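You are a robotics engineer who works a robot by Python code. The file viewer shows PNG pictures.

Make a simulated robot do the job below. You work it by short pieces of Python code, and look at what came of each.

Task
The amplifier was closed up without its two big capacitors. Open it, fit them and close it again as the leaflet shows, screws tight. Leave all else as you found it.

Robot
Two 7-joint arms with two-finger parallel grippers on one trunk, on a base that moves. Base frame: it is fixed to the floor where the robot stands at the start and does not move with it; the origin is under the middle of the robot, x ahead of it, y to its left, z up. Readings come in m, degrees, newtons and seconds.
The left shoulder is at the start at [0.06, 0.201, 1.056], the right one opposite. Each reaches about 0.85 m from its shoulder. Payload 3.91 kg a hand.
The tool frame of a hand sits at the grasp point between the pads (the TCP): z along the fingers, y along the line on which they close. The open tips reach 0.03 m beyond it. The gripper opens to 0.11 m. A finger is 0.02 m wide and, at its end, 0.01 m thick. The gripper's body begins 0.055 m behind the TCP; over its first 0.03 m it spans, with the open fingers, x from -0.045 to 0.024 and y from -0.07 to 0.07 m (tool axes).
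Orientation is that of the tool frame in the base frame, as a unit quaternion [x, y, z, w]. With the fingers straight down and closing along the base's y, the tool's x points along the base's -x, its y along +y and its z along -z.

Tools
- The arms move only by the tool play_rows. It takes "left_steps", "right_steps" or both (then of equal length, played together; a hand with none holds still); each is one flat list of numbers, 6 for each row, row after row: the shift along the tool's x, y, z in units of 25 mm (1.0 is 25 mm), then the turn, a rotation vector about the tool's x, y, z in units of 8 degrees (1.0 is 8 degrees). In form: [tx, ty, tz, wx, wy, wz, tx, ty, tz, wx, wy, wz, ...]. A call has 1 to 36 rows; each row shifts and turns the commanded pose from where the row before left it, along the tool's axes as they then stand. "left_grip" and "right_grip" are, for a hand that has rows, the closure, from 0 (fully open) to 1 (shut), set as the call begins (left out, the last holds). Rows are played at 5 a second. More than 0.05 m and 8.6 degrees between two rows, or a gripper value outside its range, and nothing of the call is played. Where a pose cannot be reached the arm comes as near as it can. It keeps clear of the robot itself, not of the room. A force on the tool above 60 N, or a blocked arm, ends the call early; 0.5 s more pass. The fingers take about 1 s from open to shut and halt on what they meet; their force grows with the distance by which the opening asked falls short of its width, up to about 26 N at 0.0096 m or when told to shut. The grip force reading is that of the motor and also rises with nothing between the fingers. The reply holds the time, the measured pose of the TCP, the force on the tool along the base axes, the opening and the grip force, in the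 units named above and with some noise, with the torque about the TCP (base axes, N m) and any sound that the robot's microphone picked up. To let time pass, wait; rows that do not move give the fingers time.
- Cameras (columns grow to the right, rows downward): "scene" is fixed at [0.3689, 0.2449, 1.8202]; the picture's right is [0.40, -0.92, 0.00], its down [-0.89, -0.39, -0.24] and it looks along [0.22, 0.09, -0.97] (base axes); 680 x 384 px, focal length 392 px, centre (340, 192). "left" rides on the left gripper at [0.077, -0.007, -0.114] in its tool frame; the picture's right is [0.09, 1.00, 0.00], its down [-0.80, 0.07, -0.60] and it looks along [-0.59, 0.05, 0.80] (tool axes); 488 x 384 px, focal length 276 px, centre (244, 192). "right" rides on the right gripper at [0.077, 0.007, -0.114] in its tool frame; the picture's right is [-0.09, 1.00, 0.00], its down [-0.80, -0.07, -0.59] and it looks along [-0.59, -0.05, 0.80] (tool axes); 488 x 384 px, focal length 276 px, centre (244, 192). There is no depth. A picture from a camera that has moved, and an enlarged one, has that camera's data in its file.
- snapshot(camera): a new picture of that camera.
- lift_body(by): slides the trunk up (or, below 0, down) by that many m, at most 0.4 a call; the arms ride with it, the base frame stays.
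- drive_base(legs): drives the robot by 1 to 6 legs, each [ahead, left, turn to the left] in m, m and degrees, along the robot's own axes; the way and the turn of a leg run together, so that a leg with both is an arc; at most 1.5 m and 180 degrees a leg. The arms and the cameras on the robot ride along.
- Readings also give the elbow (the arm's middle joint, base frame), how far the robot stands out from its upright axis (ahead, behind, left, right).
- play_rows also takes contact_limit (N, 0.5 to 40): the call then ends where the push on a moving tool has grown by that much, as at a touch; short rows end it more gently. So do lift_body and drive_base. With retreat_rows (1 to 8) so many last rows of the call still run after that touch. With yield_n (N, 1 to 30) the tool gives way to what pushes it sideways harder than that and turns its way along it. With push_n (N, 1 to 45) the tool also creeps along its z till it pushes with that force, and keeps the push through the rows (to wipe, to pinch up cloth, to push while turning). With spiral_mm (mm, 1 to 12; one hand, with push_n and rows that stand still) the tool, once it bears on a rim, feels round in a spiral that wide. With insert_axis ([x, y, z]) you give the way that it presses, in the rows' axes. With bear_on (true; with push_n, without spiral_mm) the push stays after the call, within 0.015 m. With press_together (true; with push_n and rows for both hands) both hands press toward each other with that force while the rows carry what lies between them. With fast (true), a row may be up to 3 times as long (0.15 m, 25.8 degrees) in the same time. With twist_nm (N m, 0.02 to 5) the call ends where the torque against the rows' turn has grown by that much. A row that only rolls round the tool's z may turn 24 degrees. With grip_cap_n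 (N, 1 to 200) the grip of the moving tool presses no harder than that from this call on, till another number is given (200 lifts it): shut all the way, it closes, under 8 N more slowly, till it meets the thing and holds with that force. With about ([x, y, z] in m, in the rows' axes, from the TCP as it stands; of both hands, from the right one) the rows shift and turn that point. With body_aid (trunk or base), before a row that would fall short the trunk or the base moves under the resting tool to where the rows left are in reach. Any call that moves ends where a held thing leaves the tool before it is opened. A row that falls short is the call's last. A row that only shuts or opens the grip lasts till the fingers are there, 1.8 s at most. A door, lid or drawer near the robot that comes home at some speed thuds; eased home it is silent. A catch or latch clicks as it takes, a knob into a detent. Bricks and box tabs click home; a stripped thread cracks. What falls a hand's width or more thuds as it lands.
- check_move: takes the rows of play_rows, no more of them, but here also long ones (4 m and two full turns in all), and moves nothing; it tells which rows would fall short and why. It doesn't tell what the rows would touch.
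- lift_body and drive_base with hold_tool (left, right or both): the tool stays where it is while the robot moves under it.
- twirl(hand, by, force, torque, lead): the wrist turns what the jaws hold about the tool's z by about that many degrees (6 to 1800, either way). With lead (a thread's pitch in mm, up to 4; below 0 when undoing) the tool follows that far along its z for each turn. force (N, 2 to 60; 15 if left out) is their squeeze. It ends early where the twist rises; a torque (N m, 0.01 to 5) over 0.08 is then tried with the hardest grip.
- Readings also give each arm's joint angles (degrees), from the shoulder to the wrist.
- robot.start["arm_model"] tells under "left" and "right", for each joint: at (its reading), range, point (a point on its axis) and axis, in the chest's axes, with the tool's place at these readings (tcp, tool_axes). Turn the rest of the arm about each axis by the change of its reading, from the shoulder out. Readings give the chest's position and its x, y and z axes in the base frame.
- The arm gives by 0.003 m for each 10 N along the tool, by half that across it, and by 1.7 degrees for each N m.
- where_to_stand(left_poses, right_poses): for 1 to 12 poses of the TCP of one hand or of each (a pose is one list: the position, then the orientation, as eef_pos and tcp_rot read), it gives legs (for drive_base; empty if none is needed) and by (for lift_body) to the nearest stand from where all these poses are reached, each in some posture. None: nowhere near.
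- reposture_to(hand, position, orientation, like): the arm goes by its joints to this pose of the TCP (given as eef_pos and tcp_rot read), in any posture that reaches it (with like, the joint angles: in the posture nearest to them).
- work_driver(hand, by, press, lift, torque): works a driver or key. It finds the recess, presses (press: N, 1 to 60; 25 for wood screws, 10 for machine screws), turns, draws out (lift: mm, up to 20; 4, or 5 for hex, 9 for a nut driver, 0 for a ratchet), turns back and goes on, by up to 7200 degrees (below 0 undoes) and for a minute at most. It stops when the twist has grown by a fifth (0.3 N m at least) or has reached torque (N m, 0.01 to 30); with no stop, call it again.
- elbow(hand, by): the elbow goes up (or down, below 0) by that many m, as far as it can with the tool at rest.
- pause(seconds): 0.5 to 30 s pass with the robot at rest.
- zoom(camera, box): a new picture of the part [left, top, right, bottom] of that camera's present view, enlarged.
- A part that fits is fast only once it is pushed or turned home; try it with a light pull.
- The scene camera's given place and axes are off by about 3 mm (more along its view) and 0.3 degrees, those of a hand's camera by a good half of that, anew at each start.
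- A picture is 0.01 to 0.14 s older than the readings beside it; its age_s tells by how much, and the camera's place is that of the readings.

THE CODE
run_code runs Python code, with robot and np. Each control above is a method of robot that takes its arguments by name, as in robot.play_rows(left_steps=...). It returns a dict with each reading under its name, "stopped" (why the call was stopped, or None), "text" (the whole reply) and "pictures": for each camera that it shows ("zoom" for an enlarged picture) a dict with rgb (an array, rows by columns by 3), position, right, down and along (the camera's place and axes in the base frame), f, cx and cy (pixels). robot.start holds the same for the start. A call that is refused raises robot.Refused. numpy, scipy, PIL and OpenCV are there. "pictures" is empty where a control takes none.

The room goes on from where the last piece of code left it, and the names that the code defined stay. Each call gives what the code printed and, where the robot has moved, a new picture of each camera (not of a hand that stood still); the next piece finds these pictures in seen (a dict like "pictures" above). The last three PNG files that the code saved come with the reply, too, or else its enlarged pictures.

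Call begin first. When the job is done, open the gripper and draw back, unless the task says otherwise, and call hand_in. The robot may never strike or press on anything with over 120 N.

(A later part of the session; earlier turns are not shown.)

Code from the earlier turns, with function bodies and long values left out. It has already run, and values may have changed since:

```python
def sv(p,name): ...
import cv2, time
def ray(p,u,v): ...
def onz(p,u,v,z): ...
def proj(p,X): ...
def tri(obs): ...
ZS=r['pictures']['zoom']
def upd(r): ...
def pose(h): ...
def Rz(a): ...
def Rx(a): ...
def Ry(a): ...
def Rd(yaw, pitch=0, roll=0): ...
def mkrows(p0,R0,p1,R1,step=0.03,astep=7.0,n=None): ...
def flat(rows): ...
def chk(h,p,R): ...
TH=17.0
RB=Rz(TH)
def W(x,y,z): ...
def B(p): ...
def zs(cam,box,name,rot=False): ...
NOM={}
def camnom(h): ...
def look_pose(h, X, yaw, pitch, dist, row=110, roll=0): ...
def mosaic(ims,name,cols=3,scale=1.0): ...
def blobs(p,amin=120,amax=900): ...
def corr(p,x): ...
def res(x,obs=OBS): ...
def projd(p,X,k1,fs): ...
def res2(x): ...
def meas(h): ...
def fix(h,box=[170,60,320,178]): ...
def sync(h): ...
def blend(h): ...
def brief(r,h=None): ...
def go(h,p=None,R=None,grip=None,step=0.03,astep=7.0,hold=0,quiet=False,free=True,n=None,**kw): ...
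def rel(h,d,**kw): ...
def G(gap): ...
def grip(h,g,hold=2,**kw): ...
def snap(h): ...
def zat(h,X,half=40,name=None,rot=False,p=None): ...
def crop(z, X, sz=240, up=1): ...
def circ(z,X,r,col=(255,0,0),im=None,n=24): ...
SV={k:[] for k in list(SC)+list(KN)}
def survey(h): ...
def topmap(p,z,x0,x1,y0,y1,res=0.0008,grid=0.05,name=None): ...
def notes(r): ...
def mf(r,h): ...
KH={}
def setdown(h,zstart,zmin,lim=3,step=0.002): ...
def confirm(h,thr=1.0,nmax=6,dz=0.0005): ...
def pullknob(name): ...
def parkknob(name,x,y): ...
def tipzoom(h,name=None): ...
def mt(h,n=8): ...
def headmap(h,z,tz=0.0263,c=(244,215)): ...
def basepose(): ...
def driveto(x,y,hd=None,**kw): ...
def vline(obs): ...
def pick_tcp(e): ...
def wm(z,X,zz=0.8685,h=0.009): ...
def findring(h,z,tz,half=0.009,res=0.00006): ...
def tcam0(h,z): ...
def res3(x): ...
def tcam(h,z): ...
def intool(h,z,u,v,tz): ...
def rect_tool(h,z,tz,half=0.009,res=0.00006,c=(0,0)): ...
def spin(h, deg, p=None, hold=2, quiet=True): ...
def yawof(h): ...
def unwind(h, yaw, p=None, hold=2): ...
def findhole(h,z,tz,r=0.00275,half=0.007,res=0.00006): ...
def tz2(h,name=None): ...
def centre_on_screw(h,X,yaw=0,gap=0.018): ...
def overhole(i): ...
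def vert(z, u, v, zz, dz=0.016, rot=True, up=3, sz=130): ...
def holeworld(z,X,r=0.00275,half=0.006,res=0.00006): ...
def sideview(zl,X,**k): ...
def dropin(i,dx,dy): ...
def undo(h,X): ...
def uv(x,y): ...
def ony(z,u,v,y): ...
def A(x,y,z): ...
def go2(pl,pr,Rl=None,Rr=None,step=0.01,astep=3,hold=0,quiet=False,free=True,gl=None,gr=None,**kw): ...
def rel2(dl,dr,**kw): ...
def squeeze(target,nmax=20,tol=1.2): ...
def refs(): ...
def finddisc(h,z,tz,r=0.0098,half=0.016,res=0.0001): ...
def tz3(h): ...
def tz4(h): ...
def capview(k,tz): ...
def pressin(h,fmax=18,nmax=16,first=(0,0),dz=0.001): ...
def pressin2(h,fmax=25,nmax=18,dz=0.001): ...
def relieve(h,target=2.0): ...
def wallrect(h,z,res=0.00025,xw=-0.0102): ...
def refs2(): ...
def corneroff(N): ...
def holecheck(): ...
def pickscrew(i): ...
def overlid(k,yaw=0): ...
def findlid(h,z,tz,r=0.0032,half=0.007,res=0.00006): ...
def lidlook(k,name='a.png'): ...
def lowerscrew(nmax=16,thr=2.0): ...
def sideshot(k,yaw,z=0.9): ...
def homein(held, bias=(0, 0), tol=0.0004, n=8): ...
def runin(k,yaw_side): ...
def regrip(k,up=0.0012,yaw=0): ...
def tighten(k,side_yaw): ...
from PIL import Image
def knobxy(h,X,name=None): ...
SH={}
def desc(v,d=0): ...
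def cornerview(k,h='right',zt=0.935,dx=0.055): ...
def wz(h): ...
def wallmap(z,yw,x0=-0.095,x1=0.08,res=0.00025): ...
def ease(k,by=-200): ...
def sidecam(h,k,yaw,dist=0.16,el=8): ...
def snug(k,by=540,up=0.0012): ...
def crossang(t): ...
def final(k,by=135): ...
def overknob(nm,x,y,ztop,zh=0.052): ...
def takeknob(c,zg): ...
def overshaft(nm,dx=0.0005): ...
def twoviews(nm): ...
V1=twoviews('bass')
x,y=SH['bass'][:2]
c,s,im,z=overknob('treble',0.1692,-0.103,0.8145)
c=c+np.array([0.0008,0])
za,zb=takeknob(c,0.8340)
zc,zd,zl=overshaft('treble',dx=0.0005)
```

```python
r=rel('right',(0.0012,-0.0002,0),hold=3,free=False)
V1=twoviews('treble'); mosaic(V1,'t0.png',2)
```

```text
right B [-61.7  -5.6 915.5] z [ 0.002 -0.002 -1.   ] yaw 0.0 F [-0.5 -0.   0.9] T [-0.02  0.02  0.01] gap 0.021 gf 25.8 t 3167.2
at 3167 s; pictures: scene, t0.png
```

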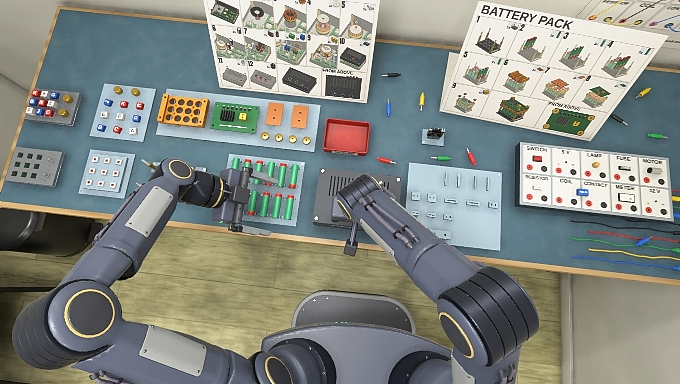

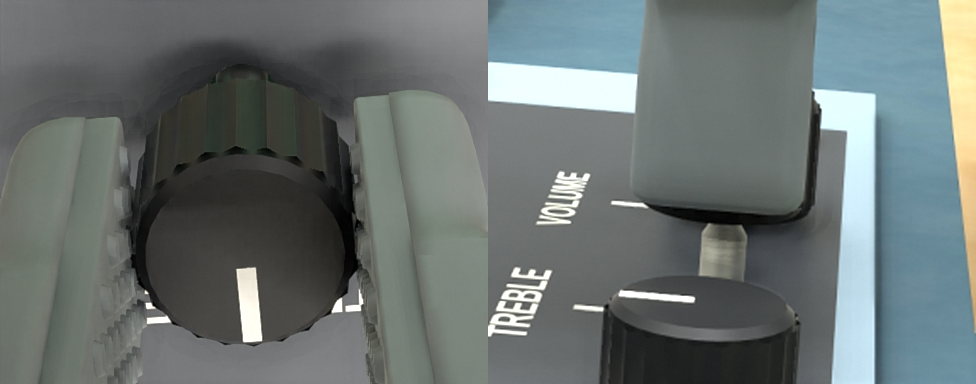

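```python
r=pressin2('right',fmax=11,nmax=24)
V1=twoviews('treble'); mosaic(V1,'t0.png',2)
```

```text
[-61.7  -5.6 915.5] [-0.1  0.1  0.1] [ 0.002 -0.002 -1.   ]
[-61.2  -4.2 913.3] [0.  0.  0.2] [ 0.002 -0.002 -1.   ]
[-61.6  -3.9 912.5] [ 0.1  0.2 -0.1] [ 0.002 -0.002 -1.   ]
[-60.9  -3.2 911.7] [0.1 0.1 0.2] [ 0.002 -0.002 -1.   ]
[-61.   -3.5 911.2] [-0.5 -0.3  0.7] [-0.004 -0.001 -1.   ]
[-60.8  -4.3 910.5] [-1.7 -0.4  1.3] [-0.004 -0.001 -1.   ]
[-61.2  -4.5 910.2] [-1.4  0.2  1.3] [-0.004 -0.001 -1.   ]
[-62.8  -4.3 907.4] [-1.2 -1.4  0.1] [-0.005 -0.003 -1.   ]
[-62.3  -4.  906.9] [-2.3 -1.2  0.5] [-0.005 -0.003 -1.   ]
[-62.6  -5.1 907.5] [-0.6 -0.   0.4] [-0.002 -0.002 -1.   ]
[-61.7  -3.7 904.4] [-0.1  0.1  0.2] [-0.002 -0.002 -1.   ]
[-63.3  -4.1 903.9] [-0.2 -0.5  0.1] [-0.002 -0.002 -1.   ]
[-62.   -4.5 903.3] [-0.2  0.2  0.2] [-0.002 -0.002 -1.   ]
[-63.7  -4.5 902.7] [-0.2 -0.2 -0.1] [-0.002 -0.002 -1.   ]
[-62.6  -5.  902. ] [0.1 0.1 0. ] [-0.002 -0.002 -1.   ]
[-62.8  -6.1 900.6] [ 0.2  0.5 -0.1] [-0.002 -0.002 -1.   ]
[-62.8  -6.1 900.4] [-0.   0.5  1.9] [-0.002  0.    -1.   ]
   | heard: snap
[-62.9  -5.8 900.6] [-0.4  1.2  5.3] [-0.002  0.    -1.   ]
[-62.9  -5.8 900.6] [-0.7  0.1  7.1] [-0.002  0.    -1.   ]
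[-62.9  -5.8 900.6] [-1.  -0.5 11.7] [-0.002  0.    -1.   ]
at 3190 s; pictures: scene, right, t0.png
```

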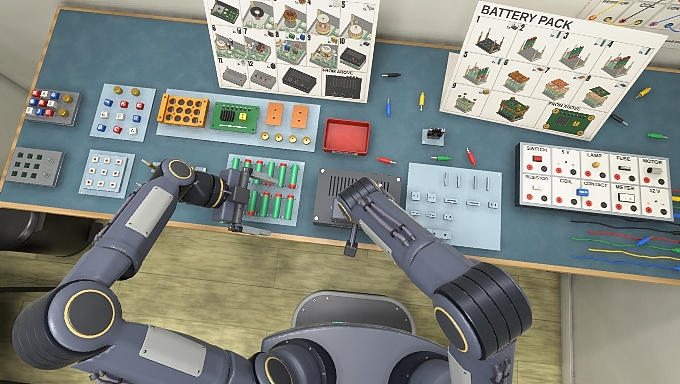

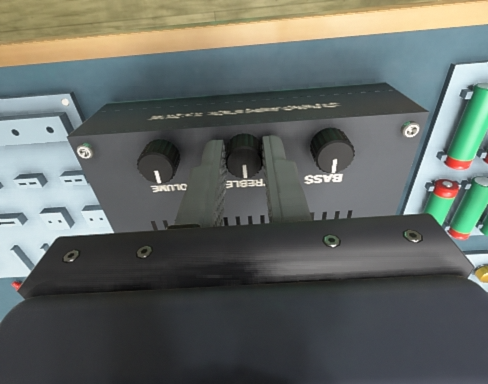

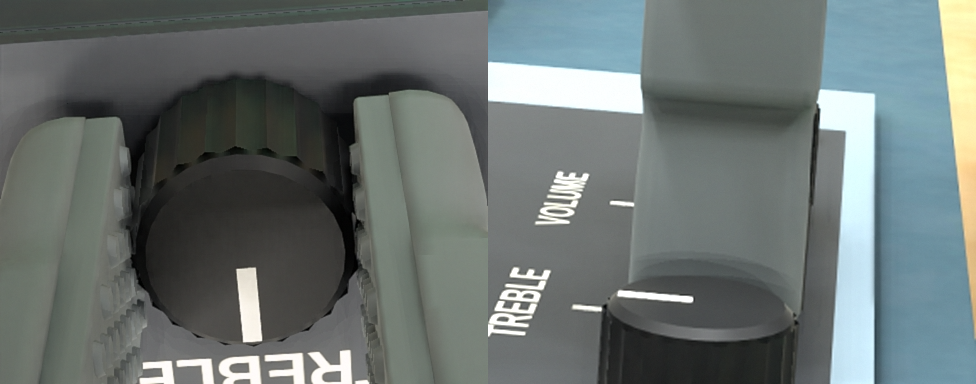

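```python
relieve('right',1.0)
r=grip('right',G(0.034),hold=4)
r=rel('right',(0,0,0.05),step=0.01,hold=1,quiet=True)
r=go('left',W(-0.07,0.33,1.0),Rd(TH-88,45),quiet=True)
def tcp_for(pic,h='right'):
    c,C=NOM[h]; Cw=np.stack([pic['right'],pic['down'],pic['along']],1); R=Cw@C.T
    U,_,Vt=np.linalg.svd(R); R=U@Vt
    return np.array(pic['position'])-R@c,R
for i in range(3):
    p,R=tcp_for(SV['vol'][i]); print(np.round(B(p)*1000),np.round(RB.T@R[:,2],2),np.round(RB.T@R[:,0],2))
```

```text
relieved [-0.   0.7 -0.7] [-62.9  -5.8 900.6] [-63.7  -4.8 900.2]
right B [-63.1  -5.5 900.7] z [-0.004 -0.001 -1.   ] yaw 0.0 F [ 0.9 -0.3  0.3] T [-0.01  0.01  0.  ] gap 0.0341 gf 0.1 t 3196.3 
[ -13.    2. 1002.] [ 0.   -0.01 -1.  ] [-1.  0. -0.]
[  -1.  -33. 1020.] [-0. -0. -1.] [ 0. -1.  0.]
[  -0.   31. 1018.] [ 0.    0.01 -1.  ] [-0.17  0.99  0.01]
at 3199 s; pictures: scene, right, left
```

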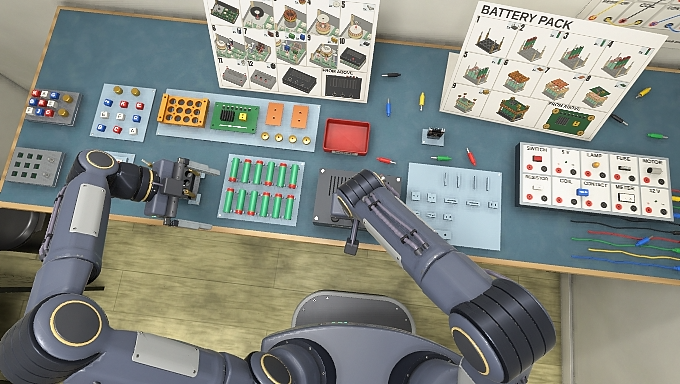

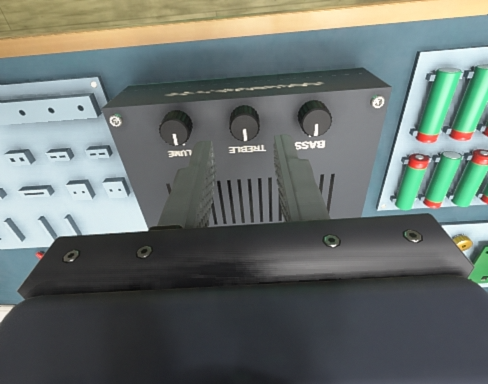

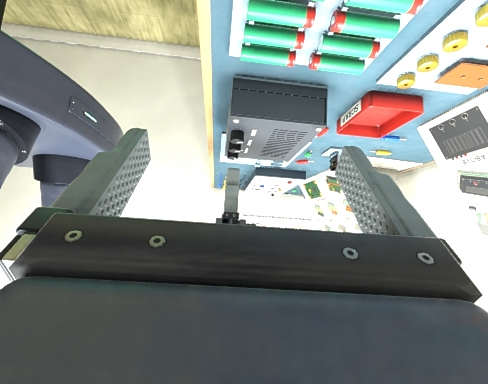

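```python
def rows_for(i,names):
    p,R=tcp_for(SV['vol'][i]); go('right',p,R,hold=3,quiet=True,grip=0.0)
    a=[];b=[]
    for nm in names:
        x,y=SH[nm][:2]; z=zat('right',W(x,y,0.875),41)
        for L,pic in ((a,SV[nm][i]),(b,z)):
            t=topmap(pic,0.865,x-0.02,x+0.028,y-0.024,y+0.024,res=0.00012,grid=0).copy(); L.append(t)
    return a,b
r=go('right',W(-0.03,0,1.0),Rd(TH),quiet=True)
a,b=rows_for(1,['bass','treble','vol'])
mosaic(a+b,'t0.png',3)
def pmark(t):
    g=cv2.cvtColor(t,cv2.COLOR_RGB2GRAY); n,l,st,ce=cv2.connectedComponentsWithStats((g>200).astype(np.uint8))
    return [(np.round(ce[i]*0.12,2).tolist(),int(st[i,4])) for i in range(1,n) if st[i,4]>250 and st[i,3]>2*st[i,2]]
for t0,t1 in zip(a,b): print(pmark(t0),'|',pmark(t1))
```

```text
[([24.31, 11.74], 640), ([12.8, 26.42], 1229)] | [([25.01, 11.15], 651), ([13.45, 25.44], 1251)]
[([12.06, 1.79], 310), ([35.37, 2.01], 386), ([24.5, 11.31], 662), ([16.7, 26.02], 1241)] | [([12.71, 1.58], 262), ([25.08, 10.89], 621), ([17.2, 25.19], 1199)]
[([23.62, 12.53], 617), ([19.49, 27.35], 1212)] | [([24.05, 12.21], 581), ([20.04, 26.64], 1189)]
at 3203 s; pictures: scene, right, t0.png
```

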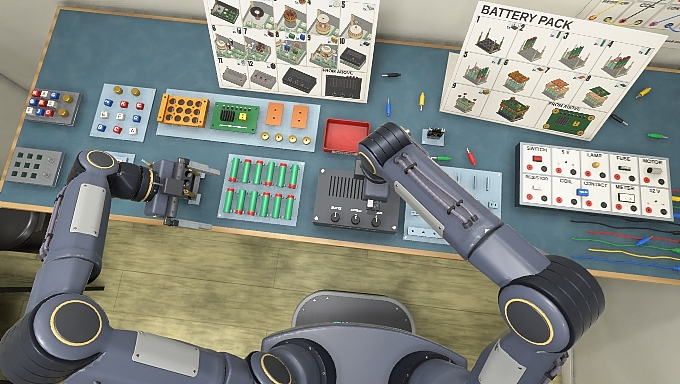

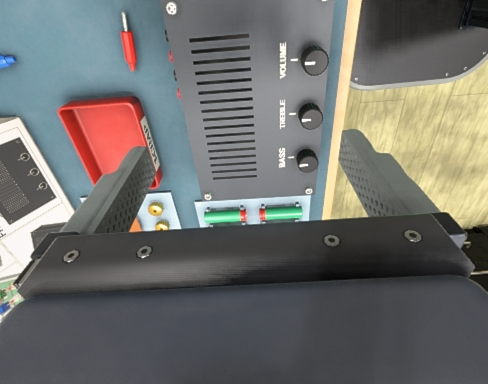

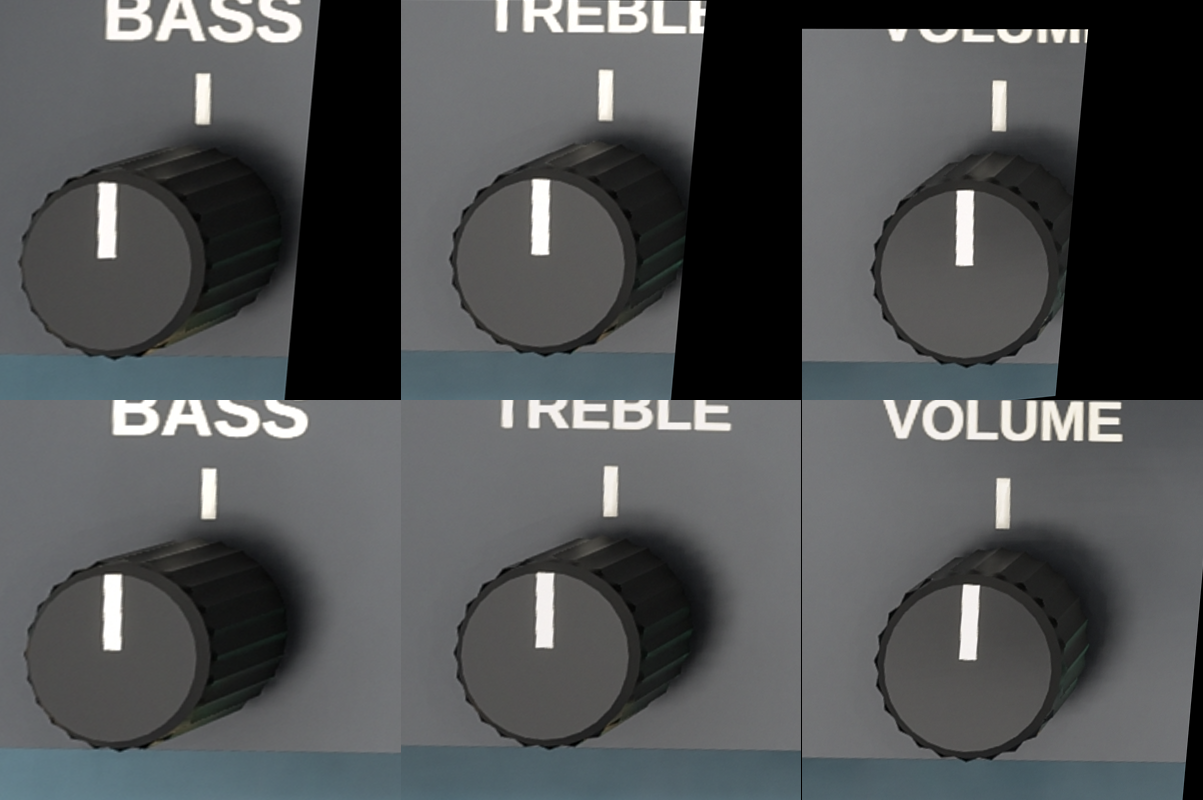

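```python
r=go('right',W(-0.08,-0.12,1.02),Rd(TH),quiet=True)
r=go('right',W(-0.20,-0.36,1.03),Rd(TH),grip=0.0,hold=2)
r=go('left',W(-0.20,0.33,1.03),Rd(TH-30,10),grip=0.0,hold=2)
robot.pause(seconds=2)
now=robot.snapshot(camera='scene')['pictures']['scene']
st=robot.start['pictures']['scene']
mosaic([st,now],'t0.png',1,scale=1.6)
d=np.abs(cv2.GaussianBlur(np.asarray(st['rgb']).astype(np.float32),(0,0),1)-cv2.GaussianBlur(np.asarray(now['rgb']).astype(np.float32),(0,0),1)).max(2)
Image.fromarray(np.clip(d*3,0,255).astype(np.uint8)).resize((1360,768)).save('t1.png')
print(ZS['cx'],ZS['cy'],ZS['f'],np.asarray(ZS['rgb']).shape)
k=ZS['f']/st['f']; l=st['cx']-ZS['cx']/k; t=st['cy']-ZS['cy']/k
zn=robot.zoom(camera='scene',box=[int(round(l)),int(round(t)),int(round(l+680/k)),int(round(t+384/k))])['pictures']['zoom']
mosaic([ZS,zn],'t2.png',1,scale=1.3)
```

```text
right B [-199.9 -360.2 1025.7] z [ 0.001  0.006 -1.   ] yaw 0.1 F [-0.2  0.2  1.5] T [-0.01 -0.03 -0.01] gap 0.1098 gf 0.0 t 3209.0 
left B [-199.4  329.1 1030.7] z [ 0.151 -0.083 -0.985] yaw -29.9 F [ 0.1 -0.9 -1.3] T [-0.02 -0.02  0.02] gap 0.1094 gf 0.0 t 3212.1 
125.0 159.7 1203.0 (384, 680, 3)
at 3214 s; pictures: scene, right, left, t0.png, t1.png, t2.png
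```

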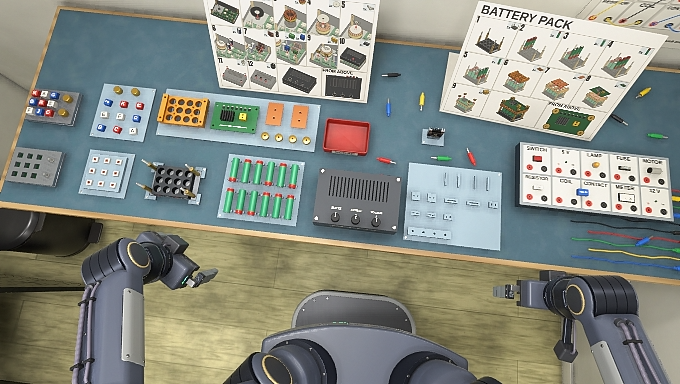

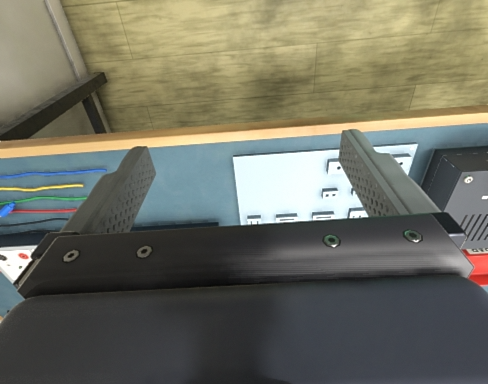

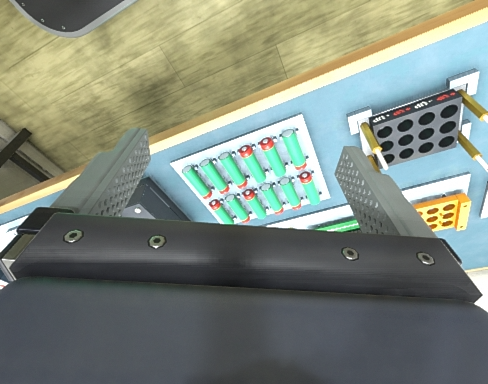

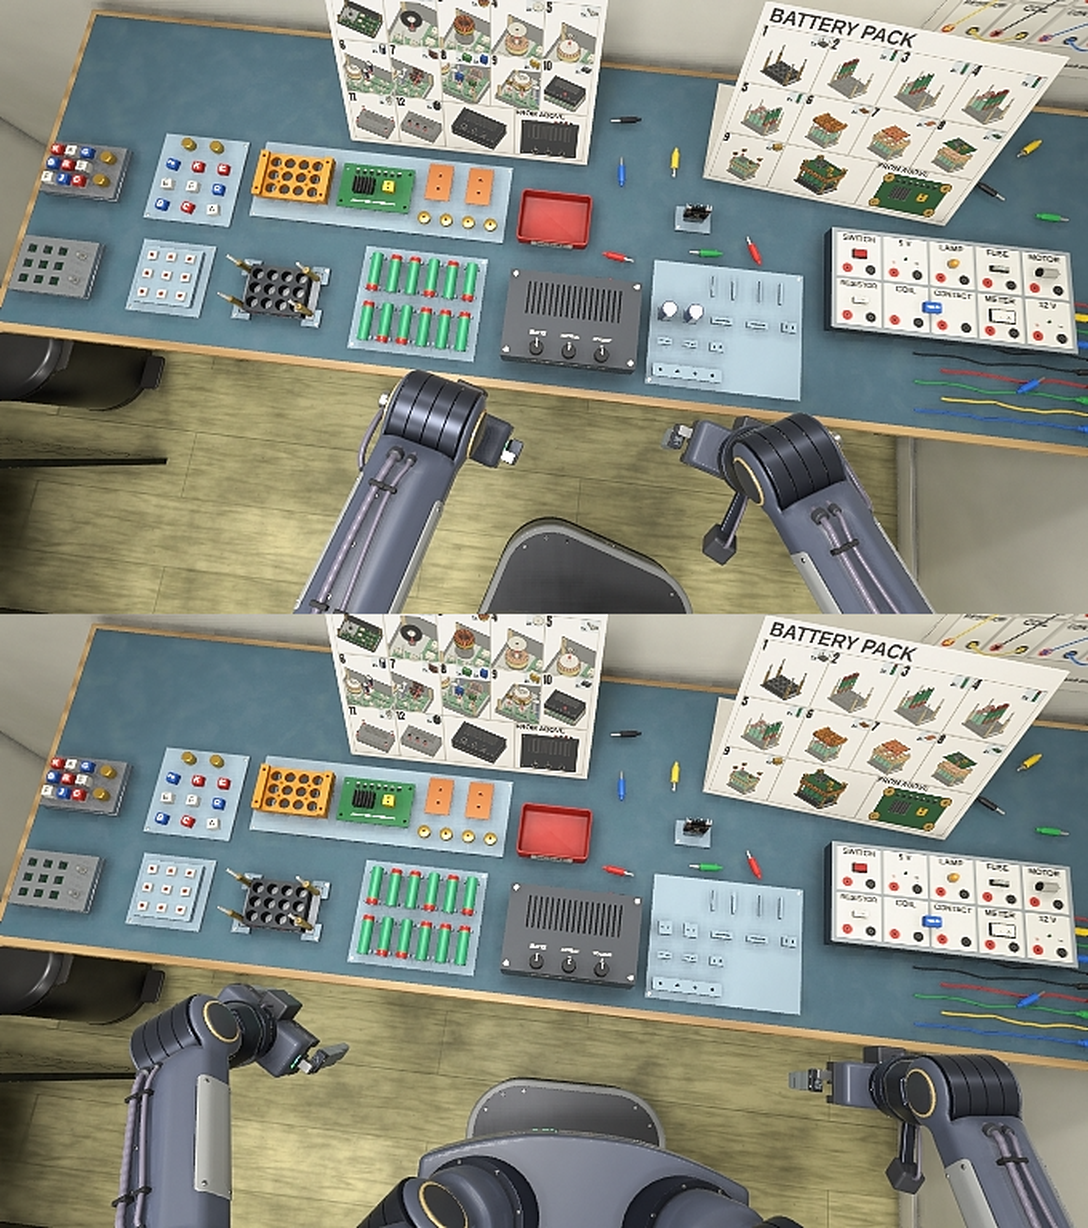

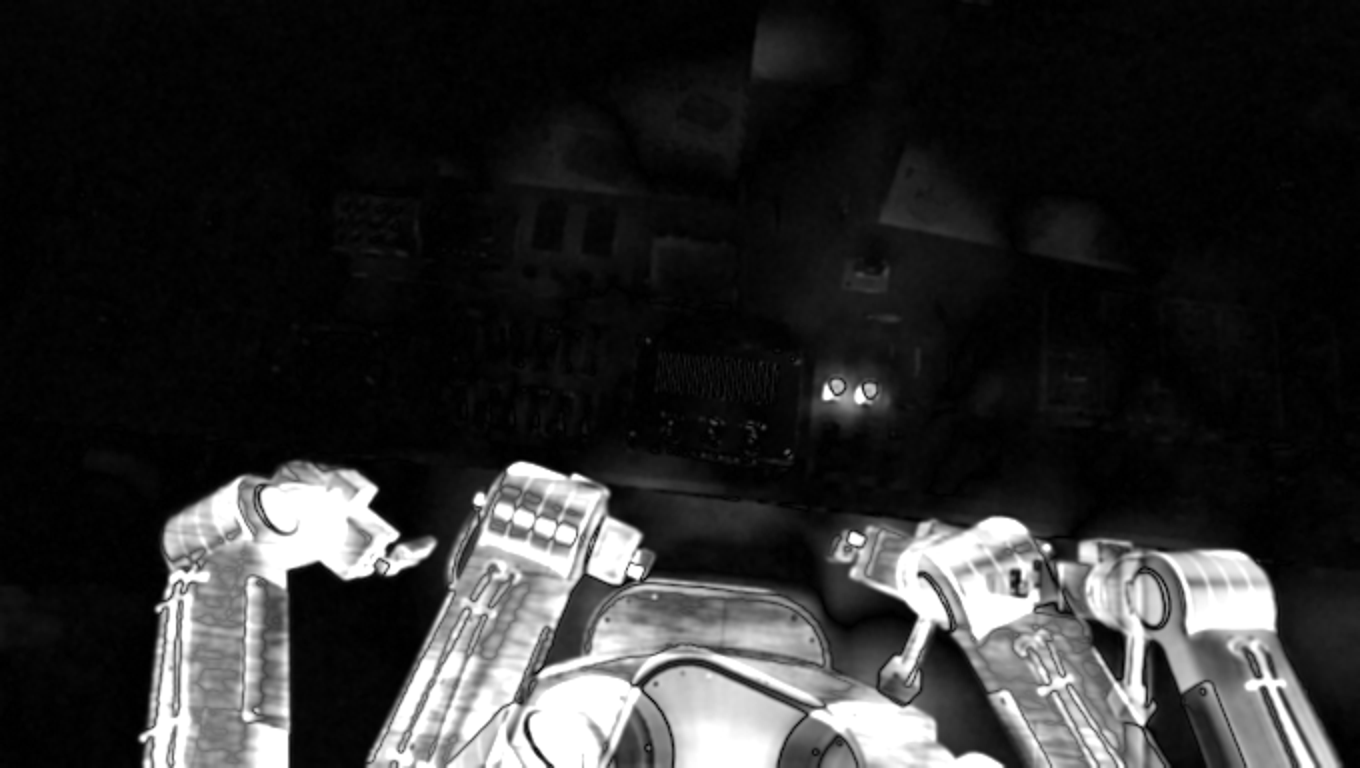

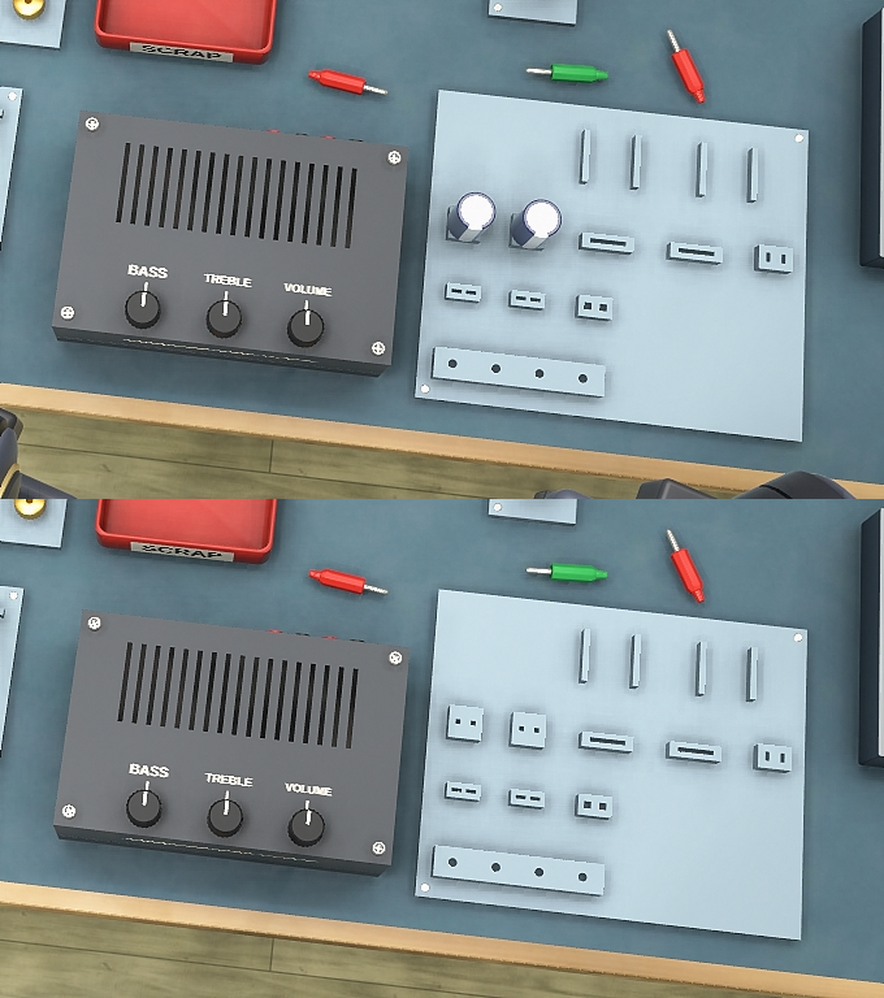

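Request:
hand_in()

```text
Handed in.
```

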